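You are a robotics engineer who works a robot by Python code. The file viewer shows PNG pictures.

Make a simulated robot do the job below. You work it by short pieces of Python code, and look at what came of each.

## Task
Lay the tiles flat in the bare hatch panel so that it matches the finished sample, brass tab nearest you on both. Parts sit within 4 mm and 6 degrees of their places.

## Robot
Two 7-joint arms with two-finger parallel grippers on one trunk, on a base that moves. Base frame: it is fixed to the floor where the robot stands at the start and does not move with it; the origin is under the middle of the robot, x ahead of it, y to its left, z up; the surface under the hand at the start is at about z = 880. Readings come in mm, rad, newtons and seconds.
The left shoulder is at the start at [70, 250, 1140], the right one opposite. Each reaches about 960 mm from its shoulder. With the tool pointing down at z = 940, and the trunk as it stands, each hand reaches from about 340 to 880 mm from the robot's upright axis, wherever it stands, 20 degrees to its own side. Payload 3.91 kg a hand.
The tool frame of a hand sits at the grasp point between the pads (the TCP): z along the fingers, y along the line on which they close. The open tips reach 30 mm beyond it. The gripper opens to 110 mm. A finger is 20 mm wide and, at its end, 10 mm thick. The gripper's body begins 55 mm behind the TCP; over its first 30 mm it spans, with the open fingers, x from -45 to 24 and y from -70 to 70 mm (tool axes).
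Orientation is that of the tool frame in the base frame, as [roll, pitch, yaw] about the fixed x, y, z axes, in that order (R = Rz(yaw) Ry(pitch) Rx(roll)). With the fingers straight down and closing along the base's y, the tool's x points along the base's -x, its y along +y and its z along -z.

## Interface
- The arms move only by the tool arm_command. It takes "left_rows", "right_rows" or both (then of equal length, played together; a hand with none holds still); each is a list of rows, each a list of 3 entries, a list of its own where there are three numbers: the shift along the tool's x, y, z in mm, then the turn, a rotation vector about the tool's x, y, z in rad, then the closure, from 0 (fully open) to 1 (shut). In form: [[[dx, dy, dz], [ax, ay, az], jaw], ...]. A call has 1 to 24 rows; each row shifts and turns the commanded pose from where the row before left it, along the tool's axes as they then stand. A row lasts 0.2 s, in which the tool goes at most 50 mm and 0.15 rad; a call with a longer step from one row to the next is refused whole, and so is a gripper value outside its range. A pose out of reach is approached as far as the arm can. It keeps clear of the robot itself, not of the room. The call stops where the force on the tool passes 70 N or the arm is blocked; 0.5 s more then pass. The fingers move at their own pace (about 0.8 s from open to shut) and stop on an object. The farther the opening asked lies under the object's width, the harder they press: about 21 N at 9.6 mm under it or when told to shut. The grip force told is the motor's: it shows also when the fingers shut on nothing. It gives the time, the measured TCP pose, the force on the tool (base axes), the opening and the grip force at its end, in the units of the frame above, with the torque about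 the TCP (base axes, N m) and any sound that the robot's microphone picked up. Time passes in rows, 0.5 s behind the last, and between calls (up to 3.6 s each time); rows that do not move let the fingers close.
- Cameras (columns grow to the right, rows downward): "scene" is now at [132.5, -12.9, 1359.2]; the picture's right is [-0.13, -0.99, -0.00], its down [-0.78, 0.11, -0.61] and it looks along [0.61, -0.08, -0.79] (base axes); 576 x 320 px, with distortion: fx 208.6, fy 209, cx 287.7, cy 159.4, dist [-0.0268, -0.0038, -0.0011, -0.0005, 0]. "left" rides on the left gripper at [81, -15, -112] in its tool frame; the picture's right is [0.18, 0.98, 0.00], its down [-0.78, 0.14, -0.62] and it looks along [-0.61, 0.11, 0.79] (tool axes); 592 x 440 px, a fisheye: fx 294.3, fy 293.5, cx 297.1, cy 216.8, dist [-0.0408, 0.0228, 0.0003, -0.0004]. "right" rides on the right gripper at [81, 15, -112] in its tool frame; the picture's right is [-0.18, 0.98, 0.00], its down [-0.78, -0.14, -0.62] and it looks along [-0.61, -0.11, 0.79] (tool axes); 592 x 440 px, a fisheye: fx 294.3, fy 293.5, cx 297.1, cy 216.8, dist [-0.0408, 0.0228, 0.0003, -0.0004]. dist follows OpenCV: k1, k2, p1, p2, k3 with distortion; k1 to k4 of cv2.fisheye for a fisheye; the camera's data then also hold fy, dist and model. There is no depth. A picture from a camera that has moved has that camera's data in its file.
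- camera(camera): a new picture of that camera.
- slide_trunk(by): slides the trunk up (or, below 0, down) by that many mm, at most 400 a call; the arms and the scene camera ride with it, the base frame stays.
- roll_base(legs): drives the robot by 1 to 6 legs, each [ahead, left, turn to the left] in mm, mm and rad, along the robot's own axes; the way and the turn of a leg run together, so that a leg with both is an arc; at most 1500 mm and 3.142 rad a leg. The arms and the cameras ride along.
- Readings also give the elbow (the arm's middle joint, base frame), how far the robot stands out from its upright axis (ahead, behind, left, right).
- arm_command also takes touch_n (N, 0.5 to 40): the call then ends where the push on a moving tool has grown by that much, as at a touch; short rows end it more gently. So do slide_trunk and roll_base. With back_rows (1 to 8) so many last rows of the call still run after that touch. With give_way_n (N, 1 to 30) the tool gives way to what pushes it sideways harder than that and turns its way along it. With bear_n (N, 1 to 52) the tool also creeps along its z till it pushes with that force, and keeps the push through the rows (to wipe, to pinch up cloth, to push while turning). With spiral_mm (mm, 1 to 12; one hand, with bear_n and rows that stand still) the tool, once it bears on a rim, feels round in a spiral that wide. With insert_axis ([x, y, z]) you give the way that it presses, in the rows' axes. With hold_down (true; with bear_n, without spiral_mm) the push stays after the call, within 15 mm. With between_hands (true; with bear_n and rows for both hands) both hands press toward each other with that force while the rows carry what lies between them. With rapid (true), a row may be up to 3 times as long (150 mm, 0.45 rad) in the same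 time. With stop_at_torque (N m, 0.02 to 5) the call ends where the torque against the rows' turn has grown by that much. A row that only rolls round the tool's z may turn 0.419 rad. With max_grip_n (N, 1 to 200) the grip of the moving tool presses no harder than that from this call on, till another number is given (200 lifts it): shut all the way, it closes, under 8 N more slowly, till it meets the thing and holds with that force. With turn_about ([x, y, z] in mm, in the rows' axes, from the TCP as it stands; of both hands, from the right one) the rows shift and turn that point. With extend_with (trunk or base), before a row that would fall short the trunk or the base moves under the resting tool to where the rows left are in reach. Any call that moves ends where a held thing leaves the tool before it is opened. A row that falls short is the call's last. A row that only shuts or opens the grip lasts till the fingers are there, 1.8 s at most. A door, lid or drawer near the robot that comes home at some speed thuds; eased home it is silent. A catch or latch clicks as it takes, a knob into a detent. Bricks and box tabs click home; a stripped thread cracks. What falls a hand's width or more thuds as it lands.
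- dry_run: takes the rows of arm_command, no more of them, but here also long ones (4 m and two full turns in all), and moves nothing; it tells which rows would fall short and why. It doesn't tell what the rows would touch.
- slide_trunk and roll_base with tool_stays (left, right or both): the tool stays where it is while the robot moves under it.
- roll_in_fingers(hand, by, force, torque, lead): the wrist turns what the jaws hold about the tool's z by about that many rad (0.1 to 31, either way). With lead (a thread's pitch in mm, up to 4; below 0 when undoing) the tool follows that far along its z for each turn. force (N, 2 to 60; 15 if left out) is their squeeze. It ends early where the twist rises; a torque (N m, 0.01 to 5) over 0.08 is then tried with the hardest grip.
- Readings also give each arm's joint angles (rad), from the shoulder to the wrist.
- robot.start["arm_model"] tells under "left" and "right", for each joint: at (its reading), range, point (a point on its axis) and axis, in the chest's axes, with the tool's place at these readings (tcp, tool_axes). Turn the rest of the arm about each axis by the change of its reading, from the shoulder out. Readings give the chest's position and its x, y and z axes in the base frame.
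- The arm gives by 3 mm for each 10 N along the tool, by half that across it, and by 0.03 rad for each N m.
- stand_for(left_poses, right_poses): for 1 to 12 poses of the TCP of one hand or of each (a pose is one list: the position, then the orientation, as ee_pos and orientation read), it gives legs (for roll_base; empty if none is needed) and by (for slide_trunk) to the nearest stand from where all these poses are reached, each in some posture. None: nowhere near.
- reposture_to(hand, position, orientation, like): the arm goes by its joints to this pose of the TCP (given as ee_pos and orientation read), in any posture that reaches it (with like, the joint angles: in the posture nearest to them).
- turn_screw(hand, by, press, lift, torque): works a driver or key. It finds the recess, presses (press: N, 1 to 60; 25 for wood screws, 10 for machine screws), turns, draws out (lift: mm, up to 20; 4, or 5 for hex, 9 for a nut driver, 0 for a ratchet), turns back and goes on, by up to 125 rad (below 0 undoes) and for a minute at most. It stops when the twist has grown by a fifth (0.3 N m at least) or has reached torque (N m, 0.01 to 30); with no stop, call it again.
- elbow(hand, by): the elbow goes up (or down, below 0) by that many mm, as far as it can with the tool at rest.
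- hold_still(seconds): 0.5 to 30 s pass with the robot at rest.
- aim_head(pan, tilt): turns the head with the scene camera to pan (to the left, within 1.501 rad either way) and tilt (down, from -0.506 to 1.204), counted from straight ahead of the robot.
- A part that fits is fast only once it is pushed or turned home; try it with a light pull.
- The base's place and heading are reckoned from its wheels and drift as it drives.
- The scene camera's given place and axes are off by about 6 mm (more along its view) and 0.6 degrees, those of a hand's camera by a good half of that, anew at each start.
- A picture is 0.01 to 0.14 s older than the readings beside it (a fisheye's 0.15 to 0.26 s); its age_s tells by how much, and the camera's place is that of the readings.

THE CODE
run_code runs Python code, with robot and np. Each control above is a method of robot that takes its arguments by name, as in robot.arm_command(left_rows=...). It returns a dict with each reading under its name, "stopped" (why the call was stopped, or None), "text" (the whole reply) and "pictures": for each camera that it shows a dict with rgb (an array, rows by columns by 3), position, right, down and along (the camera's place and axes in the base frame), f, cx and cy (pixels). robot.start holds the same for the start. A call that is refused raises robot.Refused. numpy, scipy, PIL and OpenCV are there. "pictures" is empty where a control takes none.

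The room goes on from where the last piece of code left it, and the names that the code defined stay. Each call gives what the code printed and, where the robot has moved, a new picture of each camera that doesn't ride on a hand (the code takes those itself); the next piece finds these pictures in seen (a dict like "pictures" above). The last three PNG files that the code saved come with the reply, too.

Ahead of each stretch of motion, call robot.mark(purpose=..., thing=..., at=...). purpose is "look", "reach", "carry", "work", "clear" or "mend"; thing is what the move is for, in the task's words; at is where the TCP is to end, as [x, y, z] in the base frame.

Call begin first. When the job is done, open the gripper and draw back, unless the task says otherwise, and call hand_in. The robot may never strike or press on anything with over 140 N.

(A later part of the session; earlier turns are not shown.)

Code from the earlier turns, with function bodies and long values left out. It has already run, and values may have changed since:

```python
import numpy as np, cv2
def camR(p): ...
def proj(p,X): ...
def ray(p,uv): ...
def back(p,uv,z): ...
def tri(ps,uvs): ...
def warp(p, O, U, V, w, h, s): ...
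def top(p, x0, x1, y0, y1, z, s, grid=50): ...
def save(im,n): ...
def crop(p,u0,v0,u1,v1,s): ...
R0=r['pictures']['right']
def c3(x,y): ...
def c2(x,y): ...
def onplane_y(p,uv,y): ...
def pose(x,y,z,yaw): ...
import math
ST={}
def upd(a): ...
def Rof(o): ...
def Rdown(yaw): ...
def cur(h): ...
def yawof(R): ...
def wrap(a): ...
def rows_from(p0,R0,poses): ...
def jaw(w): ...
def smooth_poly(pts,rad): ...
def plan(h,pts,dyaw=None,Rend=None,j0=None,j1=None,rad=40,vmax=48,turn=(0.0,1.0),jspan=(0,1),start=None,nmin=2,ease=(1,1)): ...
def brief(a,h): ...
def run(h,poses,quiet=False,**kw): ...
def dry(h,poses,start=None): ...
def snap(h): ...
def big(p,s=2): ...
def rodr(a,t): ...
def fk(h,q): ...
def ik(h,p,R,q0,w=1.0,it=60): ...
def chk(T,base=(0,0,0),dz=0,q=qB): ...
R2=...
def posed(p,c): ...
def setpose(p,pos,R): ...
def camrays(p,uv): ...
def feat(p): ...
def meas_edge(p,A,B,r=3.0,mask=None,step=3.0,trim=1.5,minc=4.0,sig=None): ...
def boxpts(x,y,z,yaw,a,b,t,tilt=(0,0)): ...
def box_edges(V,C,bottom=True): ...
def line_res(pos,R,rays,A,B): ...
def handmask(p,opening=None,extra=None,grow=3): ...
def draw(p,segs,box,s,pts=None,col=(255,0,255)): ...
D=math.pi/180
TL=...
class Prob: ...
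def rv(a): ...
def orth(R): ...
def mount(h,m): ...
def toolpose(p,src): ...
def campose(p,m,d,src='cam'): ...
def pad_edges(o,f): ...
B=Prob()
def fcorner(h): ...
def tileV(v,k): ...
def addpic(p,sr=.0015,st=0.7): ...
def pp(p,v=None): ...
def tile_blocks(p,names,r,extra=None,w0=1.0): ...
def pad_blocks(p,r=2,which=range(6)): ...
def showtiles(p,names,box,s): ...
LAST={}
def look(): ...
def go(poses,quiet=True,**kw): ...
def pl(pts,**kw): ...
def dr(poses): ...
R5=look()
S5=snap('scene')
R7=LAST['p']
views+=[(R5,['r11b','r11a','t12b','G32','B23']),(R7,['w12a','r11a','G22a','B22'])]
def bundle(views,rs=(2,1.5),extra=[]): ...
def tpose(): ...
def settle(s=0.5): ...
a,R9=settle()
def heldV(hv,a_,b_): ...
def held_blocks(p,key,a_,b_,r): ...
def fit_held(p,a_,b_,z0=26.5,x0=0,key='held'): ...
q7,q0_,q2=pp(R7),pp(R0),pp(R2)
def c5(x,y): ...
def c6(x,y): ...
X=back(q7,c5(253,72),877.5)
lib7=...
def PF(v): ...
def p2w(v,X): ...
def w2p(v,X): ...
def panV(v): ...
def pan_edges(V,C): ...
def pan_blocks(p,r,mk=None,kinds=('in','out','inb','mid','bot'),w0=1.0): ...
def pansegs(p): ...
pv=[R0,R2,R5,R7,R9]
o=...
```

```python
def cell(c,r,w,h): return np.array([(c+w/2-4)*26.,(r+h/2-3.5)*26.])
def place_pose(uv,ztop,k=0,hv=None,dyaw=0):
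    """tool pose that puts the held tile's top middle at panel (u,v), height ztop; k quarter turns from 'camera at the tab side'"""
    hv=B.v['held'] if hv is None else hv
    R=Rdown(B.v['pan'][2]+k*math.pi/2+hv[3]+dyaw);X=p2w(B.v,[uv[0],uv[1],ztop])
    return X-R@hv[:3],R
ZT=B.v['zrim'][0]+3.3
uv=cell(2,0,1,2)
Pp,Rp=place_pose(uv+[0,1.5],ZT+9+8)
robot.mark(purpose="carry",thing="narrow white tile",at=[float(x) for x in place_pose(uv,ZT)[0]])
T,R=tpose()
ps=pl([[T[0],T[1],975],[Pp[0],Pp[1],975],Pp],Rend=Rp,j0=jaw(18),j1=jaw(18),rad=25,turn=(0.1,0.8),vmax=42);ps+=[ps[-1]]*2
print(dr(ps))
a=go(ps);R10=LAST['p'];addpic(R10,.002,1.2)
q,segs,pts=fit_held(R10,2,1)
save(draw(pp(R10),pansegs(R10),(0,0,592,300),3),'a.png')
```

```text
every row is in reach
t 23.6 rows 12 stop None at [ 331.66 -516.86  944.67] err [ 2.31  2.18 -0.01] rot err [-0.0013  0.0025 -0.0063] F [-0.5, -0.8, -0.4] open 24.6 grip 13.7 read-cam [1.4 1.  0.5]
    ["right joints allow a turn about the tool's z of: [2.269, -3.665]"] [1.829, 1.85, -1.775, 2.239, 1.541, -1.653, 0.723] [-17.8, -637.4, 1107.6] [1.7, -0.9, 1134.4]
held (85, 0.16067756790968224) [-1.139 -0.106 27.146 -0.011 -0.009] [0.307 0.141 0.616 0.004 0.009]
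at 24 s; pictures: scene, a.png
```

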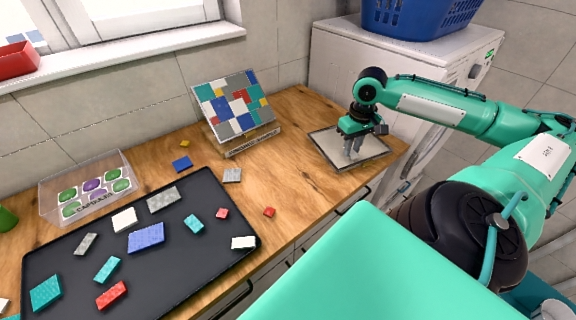

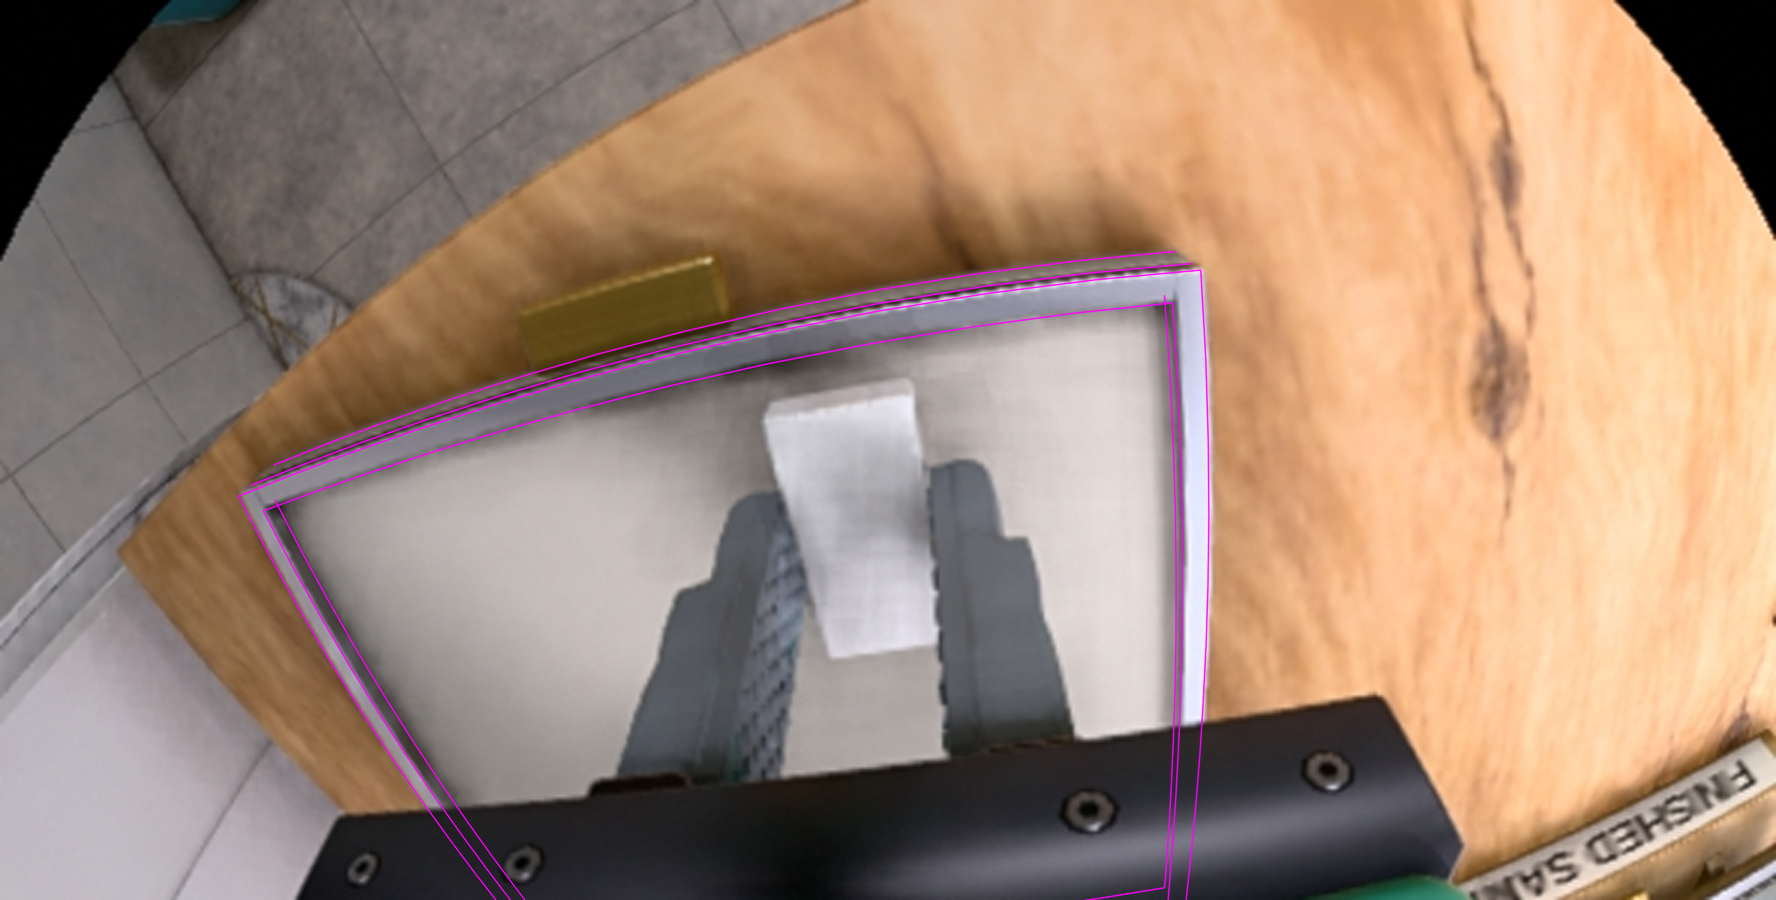

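```python
def mask_held(p,a_,b_,key='held'):
    q=pp(p);return handmask(q,extra=heldV(B.v[key],a_,b_))
mk10=mask_held(R10,2,1)
for r_ in(3,2,1.5):
    o=B.solve(pan_blocks(R10,r_,mk10)[0],it=3,fs=r_/5,free=['d%d'%R10['id']])
print(o,np.round(B.v['d%d'%R10['id']],4))
views+=[(R9,['r11a','G22a','B22'])]
R9['opening']=26.2
_pb=pad_blocks
def bundle(views,pviews,rs=(1.5,1.5)):
    for r_ in rs:
        bl=[]
        for p,ns in views:
            bl+=tile_blocks(p,ns,r_,w0=0.6 if p['cam']=='scene' else 1)[0]
            if p['cam']!='scene' and p.get('free',p['opening']>30): bl+=pad_blocks(p,which=range(6) if p['opening']>80 else range(4))
        for p,mk in pviews: bl+=pan_blocks(p,r_,mk)[0]
        print(B.solve(bl,it=3,fs=r_/5))
pviews=[(p,None) for p in pv]+[(R10,mk10)]
bundle(views,pviews)
def report(ks):
    for k in ks: print(k,np.round(B.v[k],4),np.round(B.sd.get(k,0),3))
report(['mright','pad','size','zg','pan','frm','zrim']+['d%d'%p['id'] for p in(R0,R2,R5,R7,R9,R10)])
q,segs,pts=fit_held(R10,2,1)
def held_now():
    T,R=tpose();hv=B.v['held'];X=w2p(B.v,T+R@hv[:3]);yw=wrap(yawof(R)-hv[3]-B.v['pan'][2]);return X,yw
print(held_now(),uv)
im=draw(pp(R10),pansegs(R10),(60,60,420,290),4.5,pan_blocks(R10,1.5,mk10)[1]);save(im,'a.png')
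save(draw(q,segs,(230,100,370,260),6,pts),'b.png')
```

```text
(464, 0.149882508029344) [-0.0002  0.0005  0.0013  0.2744 -0.8063  0.0797]
(4295, 0.09279675080067938)
(4304, 0.09330725512511134)
mright [ 0.0035  0.005  -0.0041 -5.1242  3.9111  3.7472] [0.001 0.002 0.002 0.279 0.263 0.757]
pad [19.2558 -0.1564 29.8229] [0.149 0.119 0.644]
size [26.0001  0.9176  9.1797] [0.029 0.119 0.273]
zg [886.5218 890.0662] [0.991 0.98 ]
pan [ 378.2364 -576.1401   -0.3171] [0.746 1.002 0.002]
frm [ 0.1702  5.8052  5.5706 11.096 ] [0.37  0.108 0.22  0.353]
zrim [897.6966] [0.991]
d3 [ 0.0011  0.0005  0.0007 -0.5919  0.8842 -0.2677] [0.001 0.002 0.001 0.741 0.717 0.822]
d7 [ 0.0003 -0.0003 -0.0007  0.6424  1.7063  0.2086] [0.001 0.002 0.001 0.551 0.531 0.512]
d12 [-0.0014  0.0005 -0.0001 -0.8763 -0.5992  0.102 ] [0.001 0.002 0.001 0.508 0.506 0.5  ]
d16 [-0.0006 -0.0002 -0.0001 -0.1261 -1.6339 -0.9214] [0.001 0.002 0.001 0.526 0.544 0.497]
d18 [-0.0002  0.0004  0.0009 -0.326   0.916  -0.9158] [0.002 0.002 0.002 0.593 0.575 0.515]
d19 [ 0.      0.0004  0.0003  0.2955 -0.6885  0.1089] [0.002 0.002 0.002 0.669 0.751 0.632]
held (85, 0.16147799954333164) [-1.133 -0.112 27.264 -0.011 -0.009] [0.307 0.141 0.617 0.004 0.009]
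(array([-41.05658942, -61.17789953, 917.51492197]), np.float64(0.0002554725316872286)) [-39. -65.]
at 24 s; pictures: a.png, b.png
```

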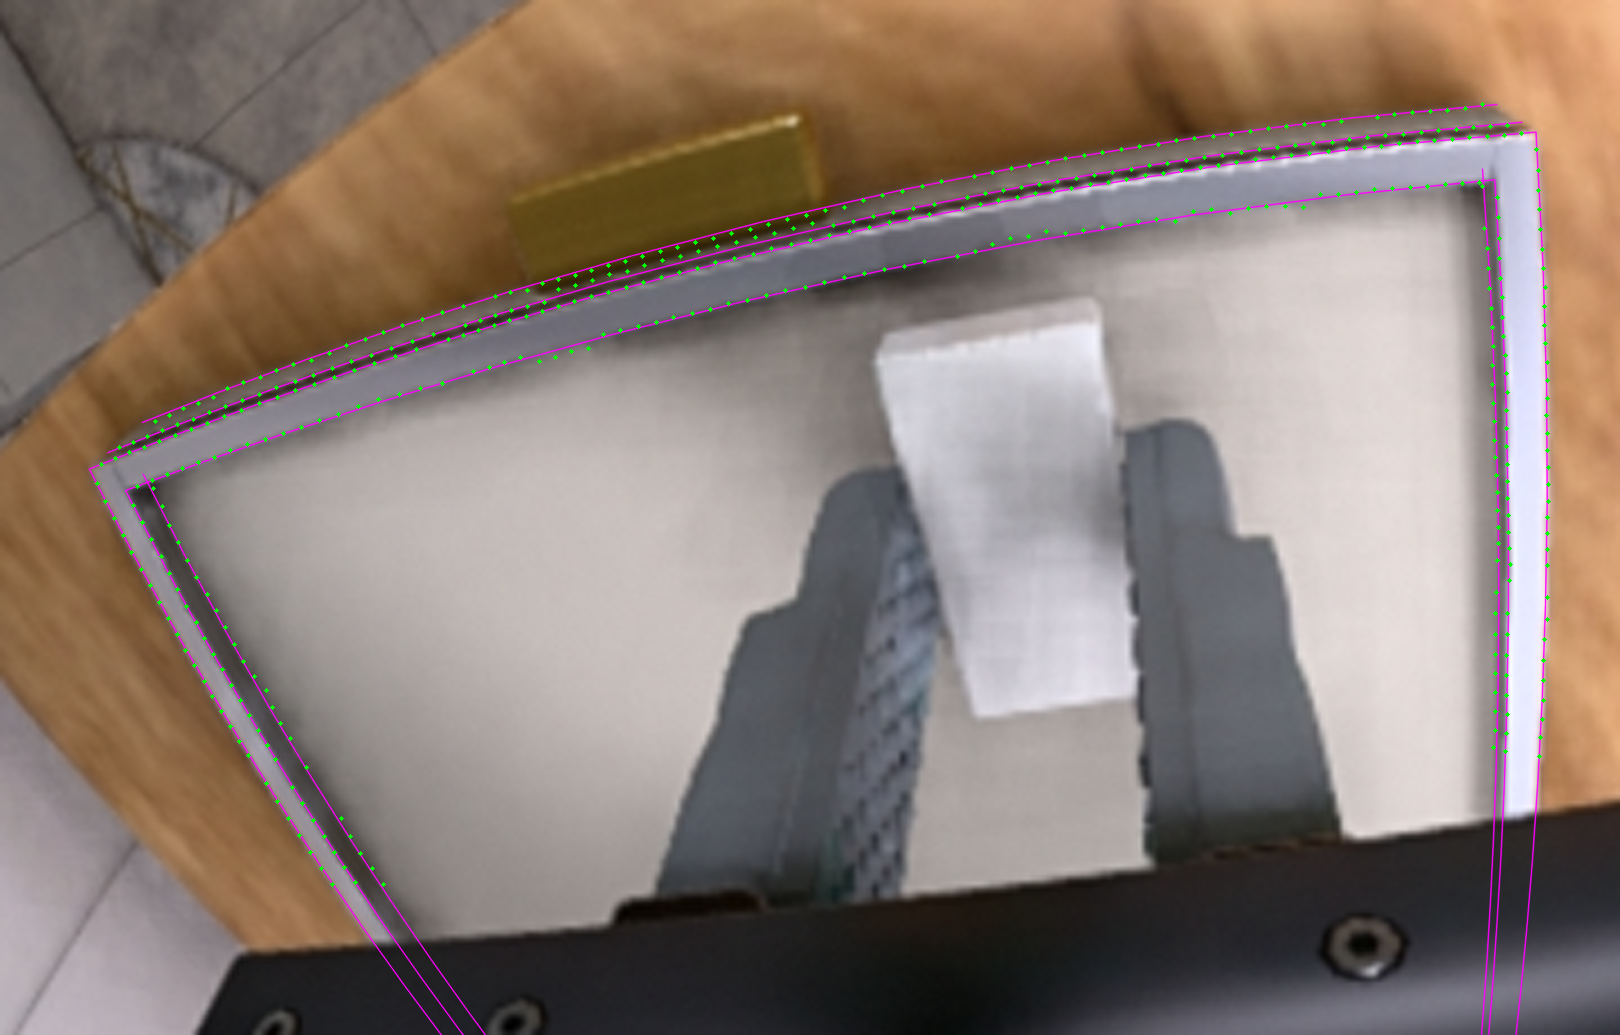

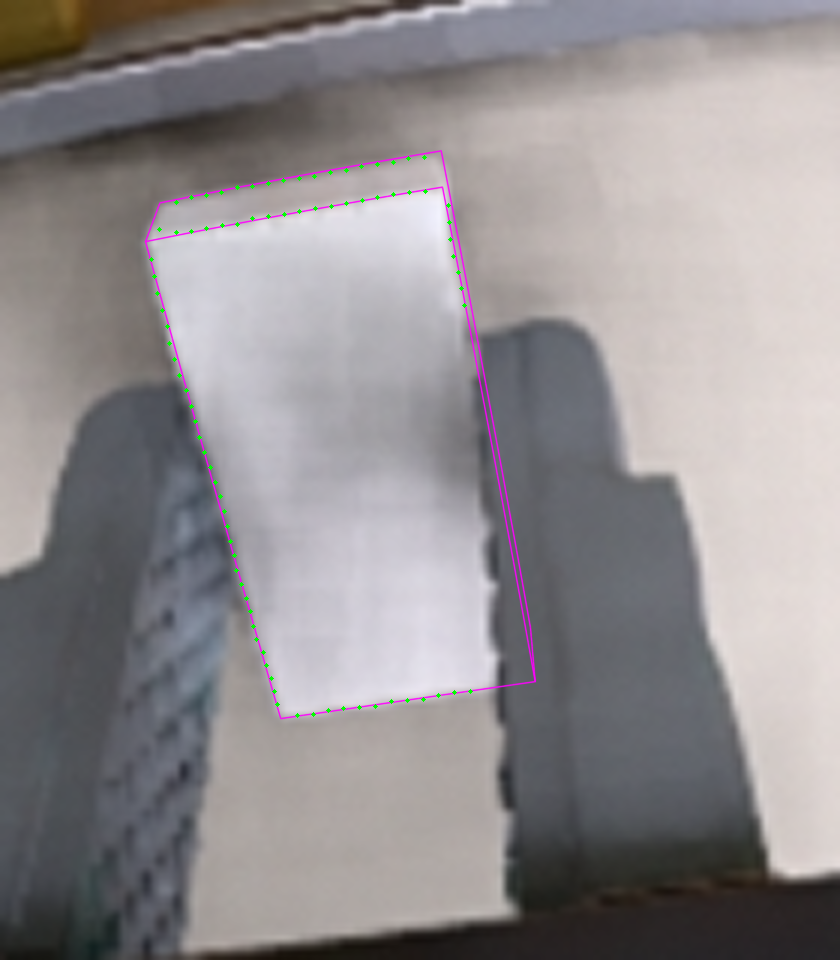

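```python
ZT=B.v['zrim'][0]-5.8+9.2
def loc_pan(p,a_=None,b_=None,rs=(3,2,1.5)):
    addpic(p,.002,1.2);mk=mask_held(p,a_,b_) if a_ else None
    for r_ in rs:
        o=B.solve(pan_blocks(p,r_,mk)[0],it=3,fs=r_/5,free=['d%d'%p['id']])
    print('loc',o,np.round(B.v['d%d'%p['id']],4));return mk
J=jaw(18)
ps=[place_pose(uv+[0.3,1.6],ZT+10)+(J,),place_pose(uv+[0.3,1.0],ZT+4.5)+(J,),place_pose(uv+[0.3,0.3],ZT+2.5)+(J,)];ps+=[ps[-1]]*2
a=go(ps);R11=LAST['p'];mk=loc_pan(R11,2,1);pviews.append((R11,mk))
fit_held(R11,2,1)
print(held_now(),uv,ZT)
save(draw(pp(R11),pansegs(R11),(60,60,420,290),4),'a.png')
```

```text
t 24.7 rows 5 stop None at [ 326.74 -520.35  931.46] err [-1.05 -1.62  0.6 ] rot err [-0.0028  0.0035  0.0025] F [0.1, 1.0, -0.1] open 24.6 grip 13.3 read-cam [ 0.2  1.7 -1.6]
    ["right joints allow a turn about the tool's z of: [2.269, -3.665]"] [1.805, 1.866, -1.798, 2.244, 1.515, -1.616, 0.71] [-23.1, -639.5, 1109.8] [1.7, -0.9, 1134.4]
loc (438, 0.16158494757951364) [ 0.001  -0.     -0.0013  1.171   1.3769 -0.1435]
held (85, 0.18355981169506233) [-1.101 -0.161 27.141 -0.007 -0.007] [0.313 0.139 0.624 0.004 0.009]
(array([-38.38535171, -64.61268032, 904.17293106]), np.float64(-0.0027943298467878463)) [-39. -65.] 901.0965773925523
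at 25 s; pictures: scene, a.png
```

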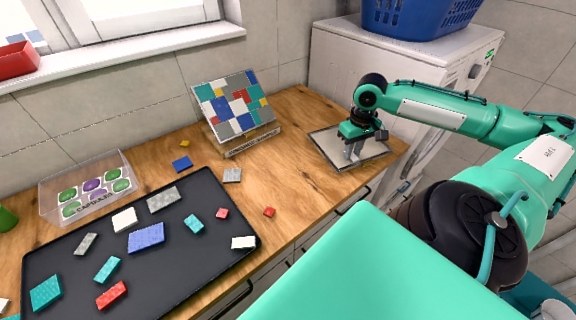

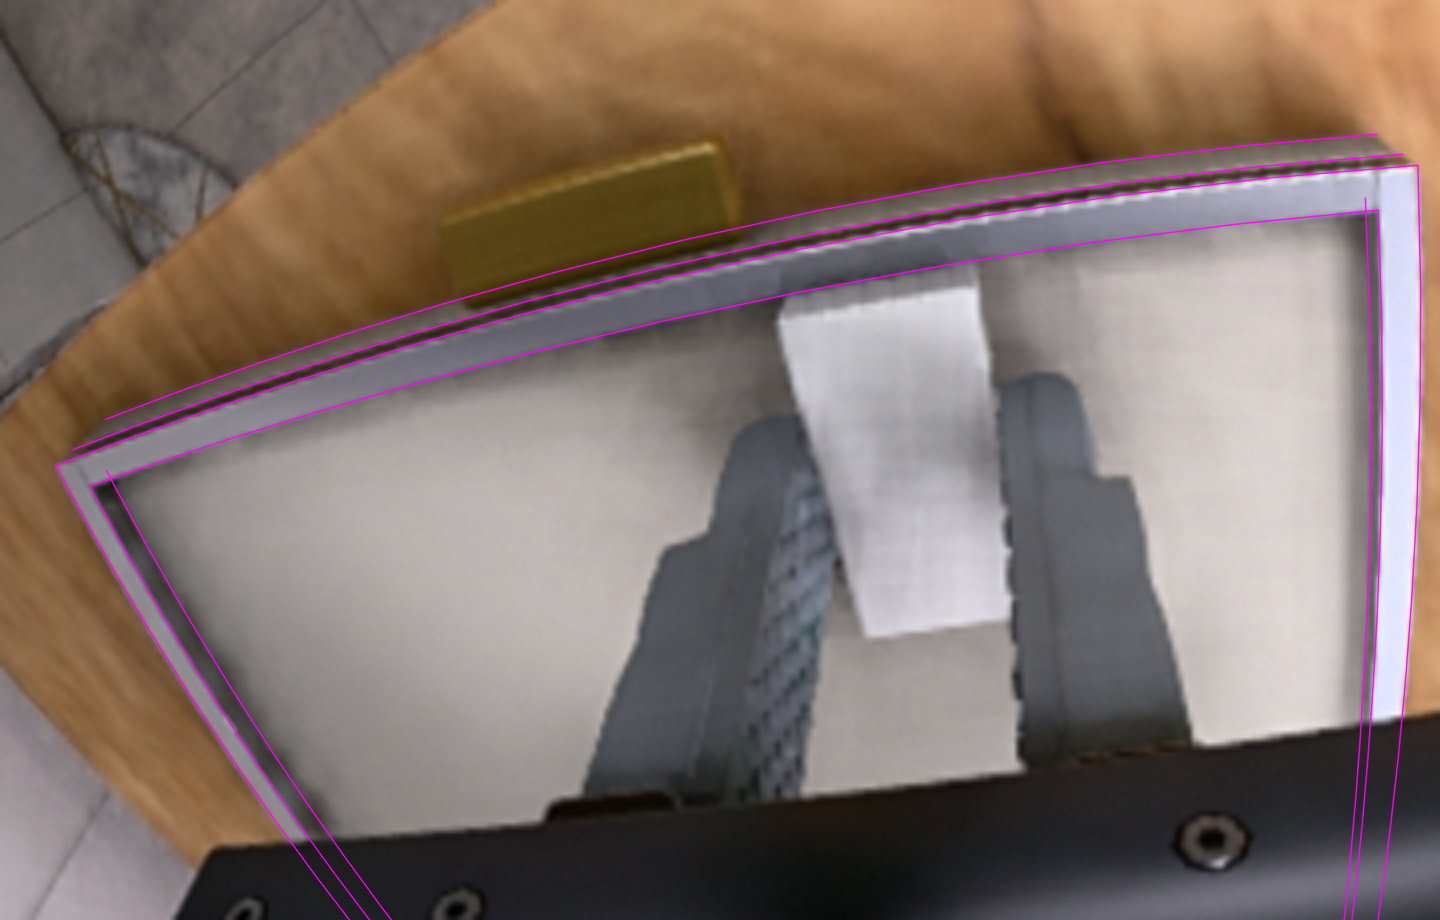

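```python
T,R=tpose()
ps=[(T-[0,0,1.0*(i+1)],R,J) for i in range(7)]
a=go(ps,touch_n=2.5)
a,R12=settle();mk=loc_pan(R12,2,1);pviews.append((R12,mk));print(a['right_ft_force'])
fit_held(R12,2,1)
print(held_now(),uv,ZT)
```

```text
t 26.3 rows 7 stop stopped in row 5 (right hand): the force on the tool changed by as much as was asked; the commanded pose now lies on the row's line, as far along as the tool got at [ 326.73 -519.55  928.44] err [-1.19 -0.58  4.12] rot err [ 0.001  -0.0008  0.0009] F [1.2, -0.1, -0.8] open 24.6 grip 13.2 read-cam [ 0.4  0.1 -0.6]
    ["right joints allow a turn about the tool's z of: [2.269, -3.665]", "stopped in row 5 (right hand): the force on the tool changed by as much as was asked; the commanded pose now lies on the row's line, as far along as the tool got"] [1.799, 1.869, -1.799, 2.244, 1.51, -1.607, 0.709] [-25.8, -635.0, 1109.3] [1.9, -0.9, 1134.4]
loc (442, 0.14657379427403883) [ 0.0005  0.0001 -0.0005  0.5319  0.1487 -0.3426]
[2.1, 0.4, 0.3]
held (84, 0.1924911414243512) [-0.819 -0.092 26.629 -0.006  0.   ] [0.323 0.147 0.638 0.004 0.009]
(array([-37.89758238, -65.36914696, 901.46968158]), np.float64(-0.0032298872010341206)) [-39. -65.] 901.0965773925523
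at 27 s; pictures: scene
```

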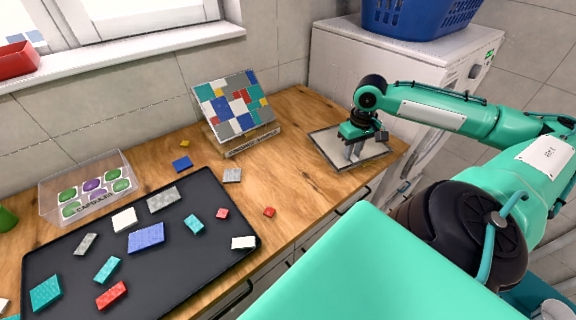

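```python
lib8=r'''
PL={}   # placed tiles: name -> (c,r,w,h)
def placedV(v,k):
    u,w_,yw=v['p_'+k];c,r,w,h=PL[k];P_,G_,t=v['size']
    zt=v['zrim'][0]+v['ztile'][0]
    return p2w(v,boxpts(u,w_,zt,yw,w*P_-G_,h*P_-G_,t))
def occ_grid(skip=None):
    g=np.zeros((8,7),bool)
    for k,(c,r,w,h) in PL.items():
        if k!=skip: g[c:c+w,r:r+h]=True
    return g
def hullmask(q,Vs,grow=2):
    m=np.zeros(q['rgb'].shape[:2],np.uint8)
    for V in Vs:
        V=np.vstack([V]+[(V[o:o+4]+np.roll(V[o:o+4],1,0))/2 for o in range(0,len(V),4)])
        cv2.fillConvexPoly(m,cv2.convexHull(np.round(proj(q,V)).astype(np.int32)),1)
    return cv2.dilate(m,np.ones((2*grow+1,2*grow+1),np.uint8))>0
def placed_blocks(p,r,mk,joints=0.25):
    feat(p);q=pp(p);g=occ_grid();out=[];pts=[]
    for k,(c,r0,w,h) in PL.items():
        V=placedV(B.v,k);obs=[]
        # corners: 0 (+u,+v), 1 (-u,+v), 2 (-u,-v), 3 (+u,-v)
        sides={(0,1):[(c+w-1-i,r0+h) for i in range(w)],(1,2):[(c-1,r0+h-1-i) for i in range(h)],(2,3):[(c+i,r0-1) for i in range(w)],(3,0):[(c+w,r0+i) for i in range(h)]}
        for (i,j),cells in sides.items():
            n=len(cells)
            for m,(cc,rr) in enumerate(cells):
                wt=joints if (0<=cc<8 and 0<=rr<7 and g[cc,rr]) else 1.0
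                if wt==0: continue
                uv,gg=meas_edge(q,V[i]+(V[j]-V[i])*m/n,V[i]+(V[j]-V[i])*(m+1)/n,r=r,mask=mk,trim=2,minc=5)
                if len(uv): obs.append((i,j,camrays(p,uv),wt));pts+=list(uv)
        if obs:
            def fn(v,k=k,obs=obs):
                pos,R=campose(p,v['m'+p['cam']],v['d%d'%p['id']]);V=placedV(v,k)
                return np.concatenate([w*line_res(pos,R,ry,V[i],V[j]) for i,j,ry,w in obs])
            out.append((['m'+p['cam'],'d%d'%p['id'],'p_'+k,'pan','zrim','ztile','size'],fn,1.0))
    return out,pts
def rim_blocks(p,r,mk):
    q=pp(p);tm=hullmask(q,[placedV(B.v,k) for k in PL],3) if PL else np.zeros_like(mk)
    b1,p1=pan_blocks(p,r,mk|tm,kinds=('in','inb'),w0=0.7)
    tm=hullmask(q,[placedV(B.v,k)[:4] for k in PL],1) if PL else np.zeros_like(mk)
    b2,p2=pan_blocks(p,r,mk|tm,kinds=('out','mid','bot'))
    return b1+b2,p1+p2
def locate(p,held=None,new=None,rs=(4,3,2,1.5),sig=0.25):
    """hand pose from the rim (and the laid tiles); the laid tiles' poses are refreshed too"""
    addpic(p,.002,1.3);d='d%d'%p['id']
    old={k:B.v['p_'+k].copy() for k in PL}
    for k in PL: B.pr['p_'+k]=(old[k].copy(),np.array([sig,sig,sig/25]) if k!=new else np.array([2,2,.05]))
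    for n,r_ in enumerate(rs):
        q=pp(p);mk=handmask(q,extra=heldV(B.v['held'],*held) if held else None)
        bl,pts=rim_blocks(p,r_,mk)
        if n>=1 and PL:
            b2,p2=placed_blocks(p,min(r_,2.5),mk);bl+=b2;pts+=p2
        o=B.solve(bl,it=3,fs=max(r_/5,.35),free=[d]+['p_'+k for k in PL])
    p['pts']=pts;p['mk']=mk
    mv={k:np.round(B.v['p_'+k]-old[k],2).tolist() for k in PL if np.abs(B.v['p_'+k]-old[k])[:2].max()>0.35}
    print('  loc',o,np.round(B.v[d],4),'sd',np.round(B.sd[d][3:],2),'moved',mv)
def table():
    print('  '+'; '.join('%s %.1f %.1f %.1f'%(k,*(B.v['p_'+k][:2]-cell(*PL[k])),B.v['p_'+k][2]/D) for k in PL))
def showpan(p,held=None,box=(60,0,540,290),s=3,pts=False):
    q=pp(p);V=panV(B.v);segs=[(V[i+4],V[(i+1)%4+4]) for i in range(4)]
    for k in PL:
        V=placedV(B.v,k);segs+=[(V[i],V[(i+1)%4]) for i in range(4)]
    return draw(q,segs,box,s,p.get('pts') if pts else None)
def release(name,where,width,lift=28,extra=7):
    X,yw=held_now();k=round(yw/(math.pi/2))
    PL[name]=where;B.add('p_'+name,[X[0],X[1],yw-k*math.pi/2],[2,2,.05])
    T,R=tpose();J=jaw(width+extra)
    robot.mark(purpose="clear",thing=NAMES[name],at=[float(x) for x in T+[0,0,lift]])
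    ps=[(T,R,J),(T,R,J),(T+[0,0,lift*.35],R,J),(T+[0,0,lift*.85],R,J),(T+[0,0,lift],R,J),(T+[0,0,lift],R,J)]
    a=go(ps);p=LAST['p'];locate(p,new=name);table();return p
NAMES={k:{'g':'grey','G':'grey','w':'white','W':'white','t':'teal','T':'teal','B':'blue','r':'red','R':'red','Y':'yellow'}[k[0]]+' tile, %s by %s cells'%(k[1],k[2]) for k in TL}
'''
open('lib8.py','w').write(lib8); exec(lib8)
B.add('ztile',[3.4],[0.5])
R13=release('w12a',(2,0,1,2),25)
save(showpan(R13,pts=True),'a.png')
```

```text
t 28.6 rows 6 stop None at [ 326.61 -519.31  954.93] err [-0.65  0.08 -1.17] rot err [ 0.0041 -0.0051  0.0008] F [-0.6, 0.4, 0.6] open 31.6 grip 0.0 read-cam [0.1 1.  1. ]
    ["right joints allow a turn about the tool's z of: [2.269, -3.665]"] [1.817, 1.868, -1.728, 2.246, 1.566, -1.672, 0.709] [-23.4, -636.6, 1107.8] [1.7, -0.9, 1134.4]
  loc (501, 0.12988414183626817) [ 0.0006  0.     -0.0013  0.9361  0.6843  0.3028] sd [0.17 0.22 0.27] moved {}
  w12a 0.9 -0.3 0.0
at 29 s; pictures: scene, a.png
```

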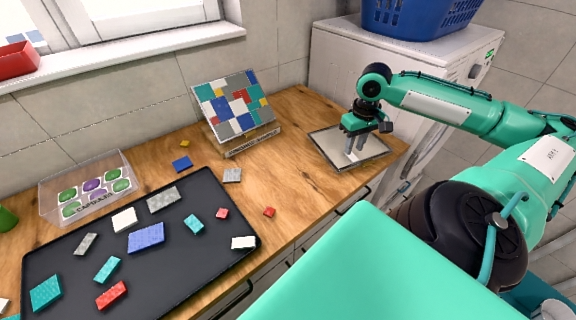

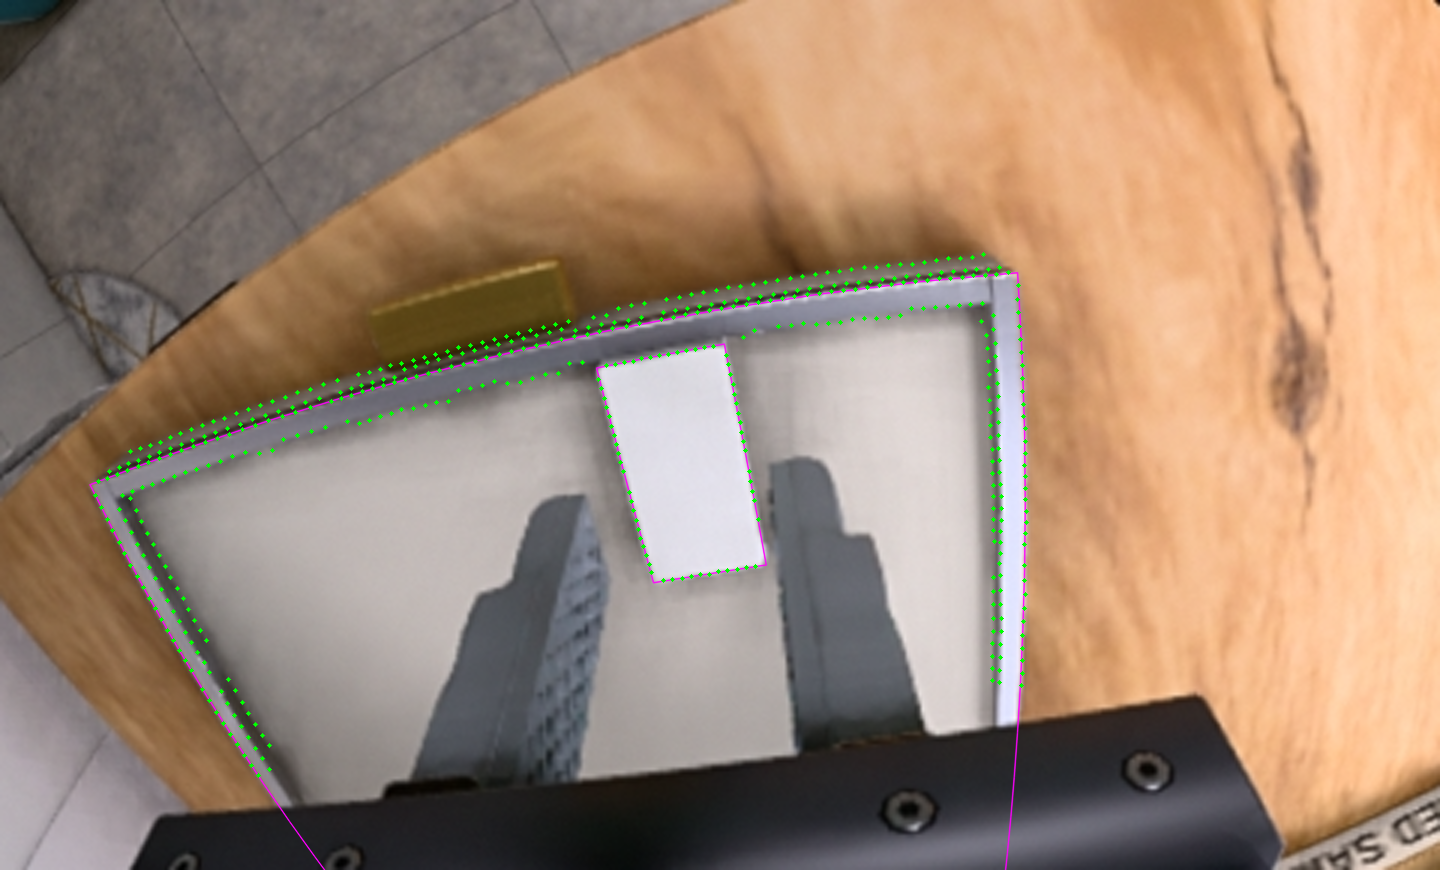

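```python
lib9=r'''
GONE=set(['w12a','w12a_old']);CUR={}
def ztop(k): return B.v['zg'][1 if TL[k][5]=='t' else 0]+B.v[k][2]
def loose_near(p,rad=230):
    T=pp(p)['tcp'];return [k for k in TL if k not in GONE and np.hypot(*(B.v[k][:2]-T[:2]))<rad]
def fit_pick(p,k,rs=(7,5,3,2,1.5)):
    addpic(p,.002,1.3);d='d%d'%p['id'];ns=loose_near(p);old=B.v[k].copy()
    B.pr[k]=(old.copy(),np.array([2.5,2.5,0.25 if TL[k][5]!='x' else 1.0,.05]))
    for r_ in rs:
        bl,pts=tile_blocks(p,ns,r_);o=B.solve(bl,it=3,fs=max(r_/5,.35),free=[d,k])
    b1,p1=tile_blocks(p,[k],1.5);res=np.concatenate([b[1](B.v) for b in b1]) if b1 else np.array([9.])
    p['pts']=pts
    print('  pick fit',o,np.round(B.v[d],4),'sd z',np.round(B.sd[d][5],2),'tile moved',np.round(B.v[k]-old,3),'own pts',len(res),'med',np.round(np.median(np.abs(res)),2))
    return len(res)>22 and np.median(np.abs(res))<0.3 and np.abs(B.v[k]-old)[:2].max()<4
def reach(k,n,marg=5.5,zt=975,via=[],dyaw=None,hover=16,off=0,test=False):
    """n quarter turns from the tile's own yaw"""
    x,y,dz,yw=B.v[k];a_,b_=TL[k][3:5]
    if n%2: a_,b_=b_,a_
    yaw=yw+n*math.pi/2;CUR.update(k=k,n=n,a=a_,b=b_,w=26*b_-1,open=26*b_-1+2*marg,off=off)
    T,R=tpose();R1=Rdown(yaw);E=np.array([x,y,ztop(k)+29.8+hover])-R1@[off,0,0]
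    pts=[[T[0],T[1],max(zt,T[2]+1)]]+via+[[E[0],E[1],zt],E]
    if dyaw is None: dyaw=yaw-yawof(R) if abs(yaw-yawof(R))<math.pi else wrap(yaw-yawof(R))
    L=np.linalg.norm(E[:2]-T[:2])
    ps=pl(pts,Rend=R1,dyaw=dyaw,j0=jaw(ST['right_opening']),j1=jaw(CUR['open']),rad=25,turn=(0.0,1-25/(L+60)),jspan=(0.05,0.6),vmax=48);ps+=[ps[-1]]
    t=dr(ps)
    if test or t!='every row is in reach': print(len(ps),t);return False
    robot.mark(purpose="reach",thing=NAMES[k],at=[float(x) for x in E-[0,0,hover+3.3]])
    a=go(ps);p=LAST['p'];ok=fit_pick(p,k)
    save(draw(pp(p),[(V[i],V[j]) for V in [tileV(B.v,m) for m in loose_near(p)] for i,j,_ in box_edges(V,pp(p)['position'])],(100,20,500,280),2.5),'pick.png')
    return ok and not a['stopped']
def grip(depth=3.4,squeeze=7):
    k=CUR['k'];x,y,dz,yw=B.v[k];R1=Rdown(yw+CUR['n']*math.pi/2);T,R=tpose()
    E=np.array([x,y,ztop(k)+29.8-depth])-R1@[CUR['off'],0,0];J0=jaw(CUR['open']);J=jaw(CUR['w']-squeeze);CUR['J']=J
    h=T[2]-E[2]
    ps=[(E+[0,0,h*.55],R1,J0),(E+[0,0,h*.14],R1,J0),(E,R1,J0),(E,R1,J0),(E,R1,J0),(E,R1,J)]
    a=go(ps);p=LAST['p'];GONE.add(k)
    B.add('held',[CUR['off'],0,29.8-depth,0,0],[3,0.6,1.5,.01,.02])
    q,segs,pts=fit_held(p,CUR['a'],CUR['b'],z0=29.8-depth,x0=CUR['off'])
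    CUR['h0']=B.v['held'].copy()
    return abs(a['right_opening']-CUR['w'])<1.5 and a['right_grasp_force']>8 and not a['stopped']
def ZTILE(): return B.v['zrim'][0]+B.v['ztile'][0]
def carry(where,k4,off=(0,0),zt=975,via=[],dyaw=None,hover=5,test=False):
    CUR.update(where=where,k4=k4);c,r,w,h=where
    assert (CUR['a'],CUR['b'])==((h,w) if k4%2==0 else (w,h))
    uv=cell(*where);E,R1=place_pose(uv+off,ZTILE()+9.2+hover,k4);T,R=tpose();J=CUR['J']
    pts=[[T[0],T[1],zt]]+via+[[E[0],E[1],zt],E]
    L=np.linalg.norm(E[:2]-T[:2])+100
    ps=pl(pts,Rend=R1,dyaw=dyaw,j0=J,j1=J,rad=22,turn=(15/L,1-25/L),vmax=48);ps+=[ps[-1]]*2
    t=dr(ps)
    if test or t!='every row is in reach': print(len(ps),t);return False
    robot.mark(purpose="carry",thing=NAMES[CUR['k']],at=[float(x) for x in place_pose(uv,ZTILE(),k4)[0]])
    a=go(ps);return check() and not a['stopped']
def check(fit=True):
    p=LAST['p'];h0=B.v['held'].copy()
    if fit:
        q,segs,pts=fit_held(p,CUR['a'],CUR['b'],z0=CUR['h0'][2],x0=CUR['h0'][0])
    locate(p,held=(CUR['a'],CUR['b']))
    X,yw=held_now();uv=cell(*CUR['where'])
    print('  tile off its place: %.2f %.2f  height %.2f  yaw %.2f deg  finger tips over the tiles %.2f'%(*(X[:2]-uv),X[2]-ZTILE(),wrap(yw-CUR['k4']*math.pi/2)/D,tpose()[0][2]-29.8-ZTILE()))
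    q=pp(p);V=heldV(B.v['held'],CUR['a'],CUR['b'])@q['Rt'].T+q['tcp']
    im=showpan(p,box=(70,10,520,290),s=3)
    for i,j,_ in box_edges(V,q['position']):
        w_=(proj(q,np.linspace(V[i],V[j],8))-[70,10]+.5)*3-.5;cv2.polylines(im,[np.round(w_*8).astype(np.int32)],False,(0,255,0),1,cv2.LINE_AA,3)
    save(im,'place.png')
    return abs(ST['right_opening']-CUR['w'])<1.5 and np.abs(B.v['held']-h0)[:3].max()<1.5
def room(where=None):
    """how far the tile's middle may lie from its place: [u-, u+, v-, v+], from the rim and the laid tiles"""
    c,r,w,h=where or CUR['where'];uv=cell(c,r,w,h);hw=np.array([w*26-.95,h*26-.95])/2;cl=B.v['frm'][0]
    lo=-np.array([104+cl,91+cl])+hw-uv;hi=np.array([104+cl,91+cl])-hw-uv
    for k,(c2,r2,w2,h2) in PL.items():
        V=w2p(B.v,placedV(B.v,k))[:4,:2]
        for ax,(a0,a1,b0,b1,e0,e1,f0,f1) in enumerate(((c,c+w,c2,c2+w2,r,r+h,r2,r2+h2),(r,r+h,r2,r2+h2,c,c+w,c2,c2+w2))):
            if min(e1,f1)-max(e0,f0)>0:
                if b1<=a0: lo[ax]=max(lo[ax],V[:,ax].max()+hw[ax]-uv[ax])
                if b0>=a1: hi[ax]=min(hi[ax],V[:,ax].min()-hw[ax]-uv[ax])
    print('  room u %.2f..%.2f  v %.2f..%.2f'%(lo[0],hi[0],lo[1],hi[1]));return lo,hi
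def insert(entry,final,zend,touch=3.0,dyaw=0):
    """entry, final: offsets from the nominal place; zend: height of the tile's top over the laid tiles' tops"""
    uv=cell(*CUR['where']);k4=CUR['k4'];J=CUR['J'];entry=np.array(entry,float);final=np.array(final,float);Z=ZTILE()
    z0=held_now()[0][2]-Z
    way=[(entry,min(z0,11.5)),(entry,9.0),(entry,7.0),((entry+final)/2,5.2)]
    z=5.2
    while z>zend+2.2: z-=1.8;way.append((final,z))
    way+=[(final,zend)]*3
    ps=[place_pose(uv+o,Z+z,k4,dyaw=dyaw)+(J,) for o,z in way]
    a=go(ps,touch_n=touch)
    if a['stopped']: settle()
    return check() and not a['stopped']
'''
open('lib9.py','w').write(lib9); exec(lib9)
def go(poses,quiet=True,**kw):
    p0,R0=tpose(); rows=rows_from(p0,R0,poses)
    n=len(rows); k=math.ceil(n/24); sz=math.ceil(n/k)
    for i in range(0,n,sz):
        a=upd(robot.arm_command(right_rows=rows[i:i+sz],**kw))
        if a['stopped']: break
    T,R=tpose();q,Q,_=poses[-1]
    print('t %.1f rows %d'%(a['time_s'],n),'at',np.round(T,1),'err',np.round(T-q,1),'F',a['right_ft_force'],'open',a['right_opening'],'grip',a['right_grasp_force'],'q',np.round(a['right_joint angles'],2),'elb',np.round(a['right_elbow']))
    extra=[ln for ln in a['text'].split('\n') if not ln.startswith(('time_s','left_','right_','right joints allow','trunk travel','robot x','stands out','chest','head pan'))]
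    if extra or a['stopped']: print('   !!',a['stopped'],extra)
    return a
print(reach('G22a',1,marg=5))
```

```text
t 31.8 rows 12 at [ 522.5 -207.8  931. ] err [-3.1 -2.9 -1.2] F [-0.3, 0.1, 0.3] open 60.9 grip 0.1 q [ 1.68  0.84 -1.74  2.    1.6  -1.46  0.23] elb [ 347. -535. 1160.]
  pick fit (224, 0.16000663625924205) [-0.0005 -0.0005 -0.0006  0.148  -0.4108 -0.5488] sd z 0.38 tile moved [ 0.72  -0.141 -0.055  0.002] own pts 131 med 0.16
True
at 32 s; pictures: scene, pick.png
```

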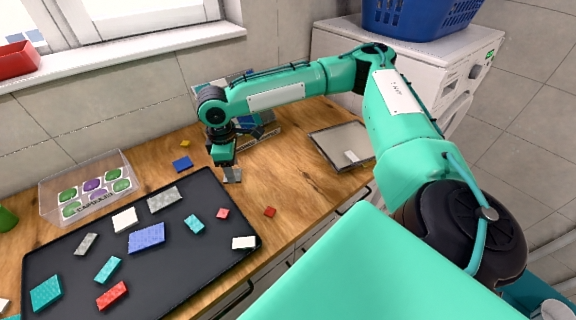

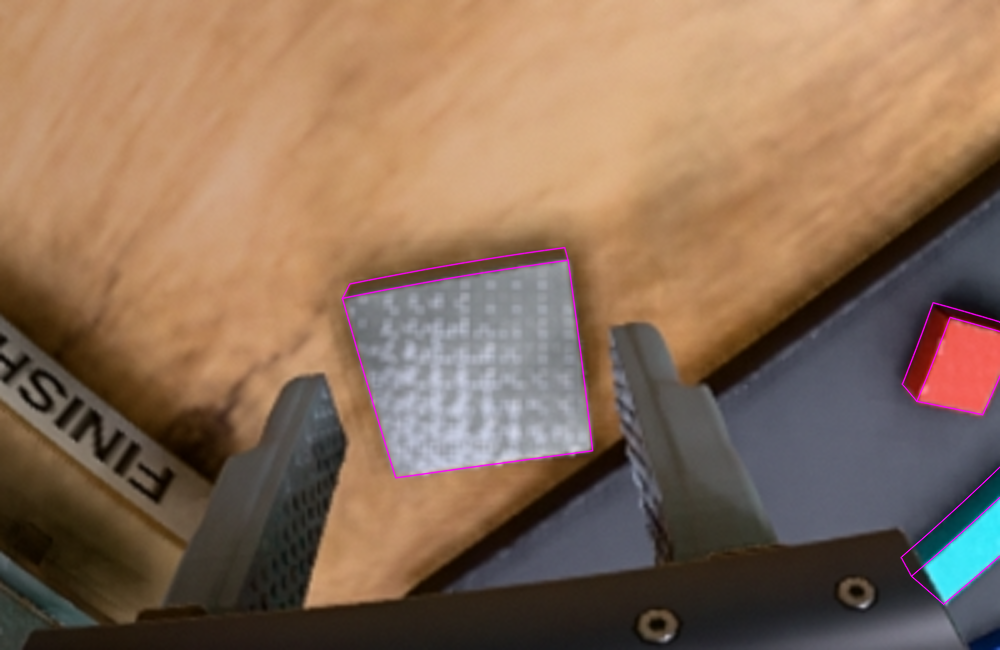

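```python
if grip():
    lo,hi=room((0,0,2,2))
    print(carry((0,0,2,2),1,off=((lo[0]+hi[0])/2,1.5)))
```

```text
t 33.3 rows 6 at [ 527.6 -202.6  913.4] err [1.3 2.4 0.7] F [-0.1, 0.0, -0.3] open 50.8 grip 13.9 q [ 1.65  0.82 -1.75  1.98  1.57 -1.44  0.23] elb [ 355. -531. 1156.]
held (147, 0.15244339527143766) [ 1.011 -0.288 27.557  0.001  0.004] [0.181 0.123 0.375 0.003 0.006]
  room u -0.65..1.86  v -0.65..130.65
t 36.7 rows 13 at [ 342.3 -479.3  941.2] err [ 0.2  2.5 -1.6] F [-0.3, -0.1, -1.3] open 50.8 grip 14.1 q [ 1.74  1.78 -1.72  2.3   1.55 -1.6  -0.73] elb [   8. -646. 1120.]
held (139, 0.26316625907856345) [ 1.885  0.354 25.748  0.017  0.024] [0.199 0.138 0.412 0.003 0.006]
  loc (243, 0.18720853405833193) [ 0.0005  0.0006  0.0004  0.0804  1.0859 -0.2905] sd [0.18 0.25 0.32] moved {}
  tile off its place: -1.99 0.22  height 14.09  yaw -0.99 deg  finger tips over the tiles 10.04
False
at 37 s; pictures: scene, place.png
```

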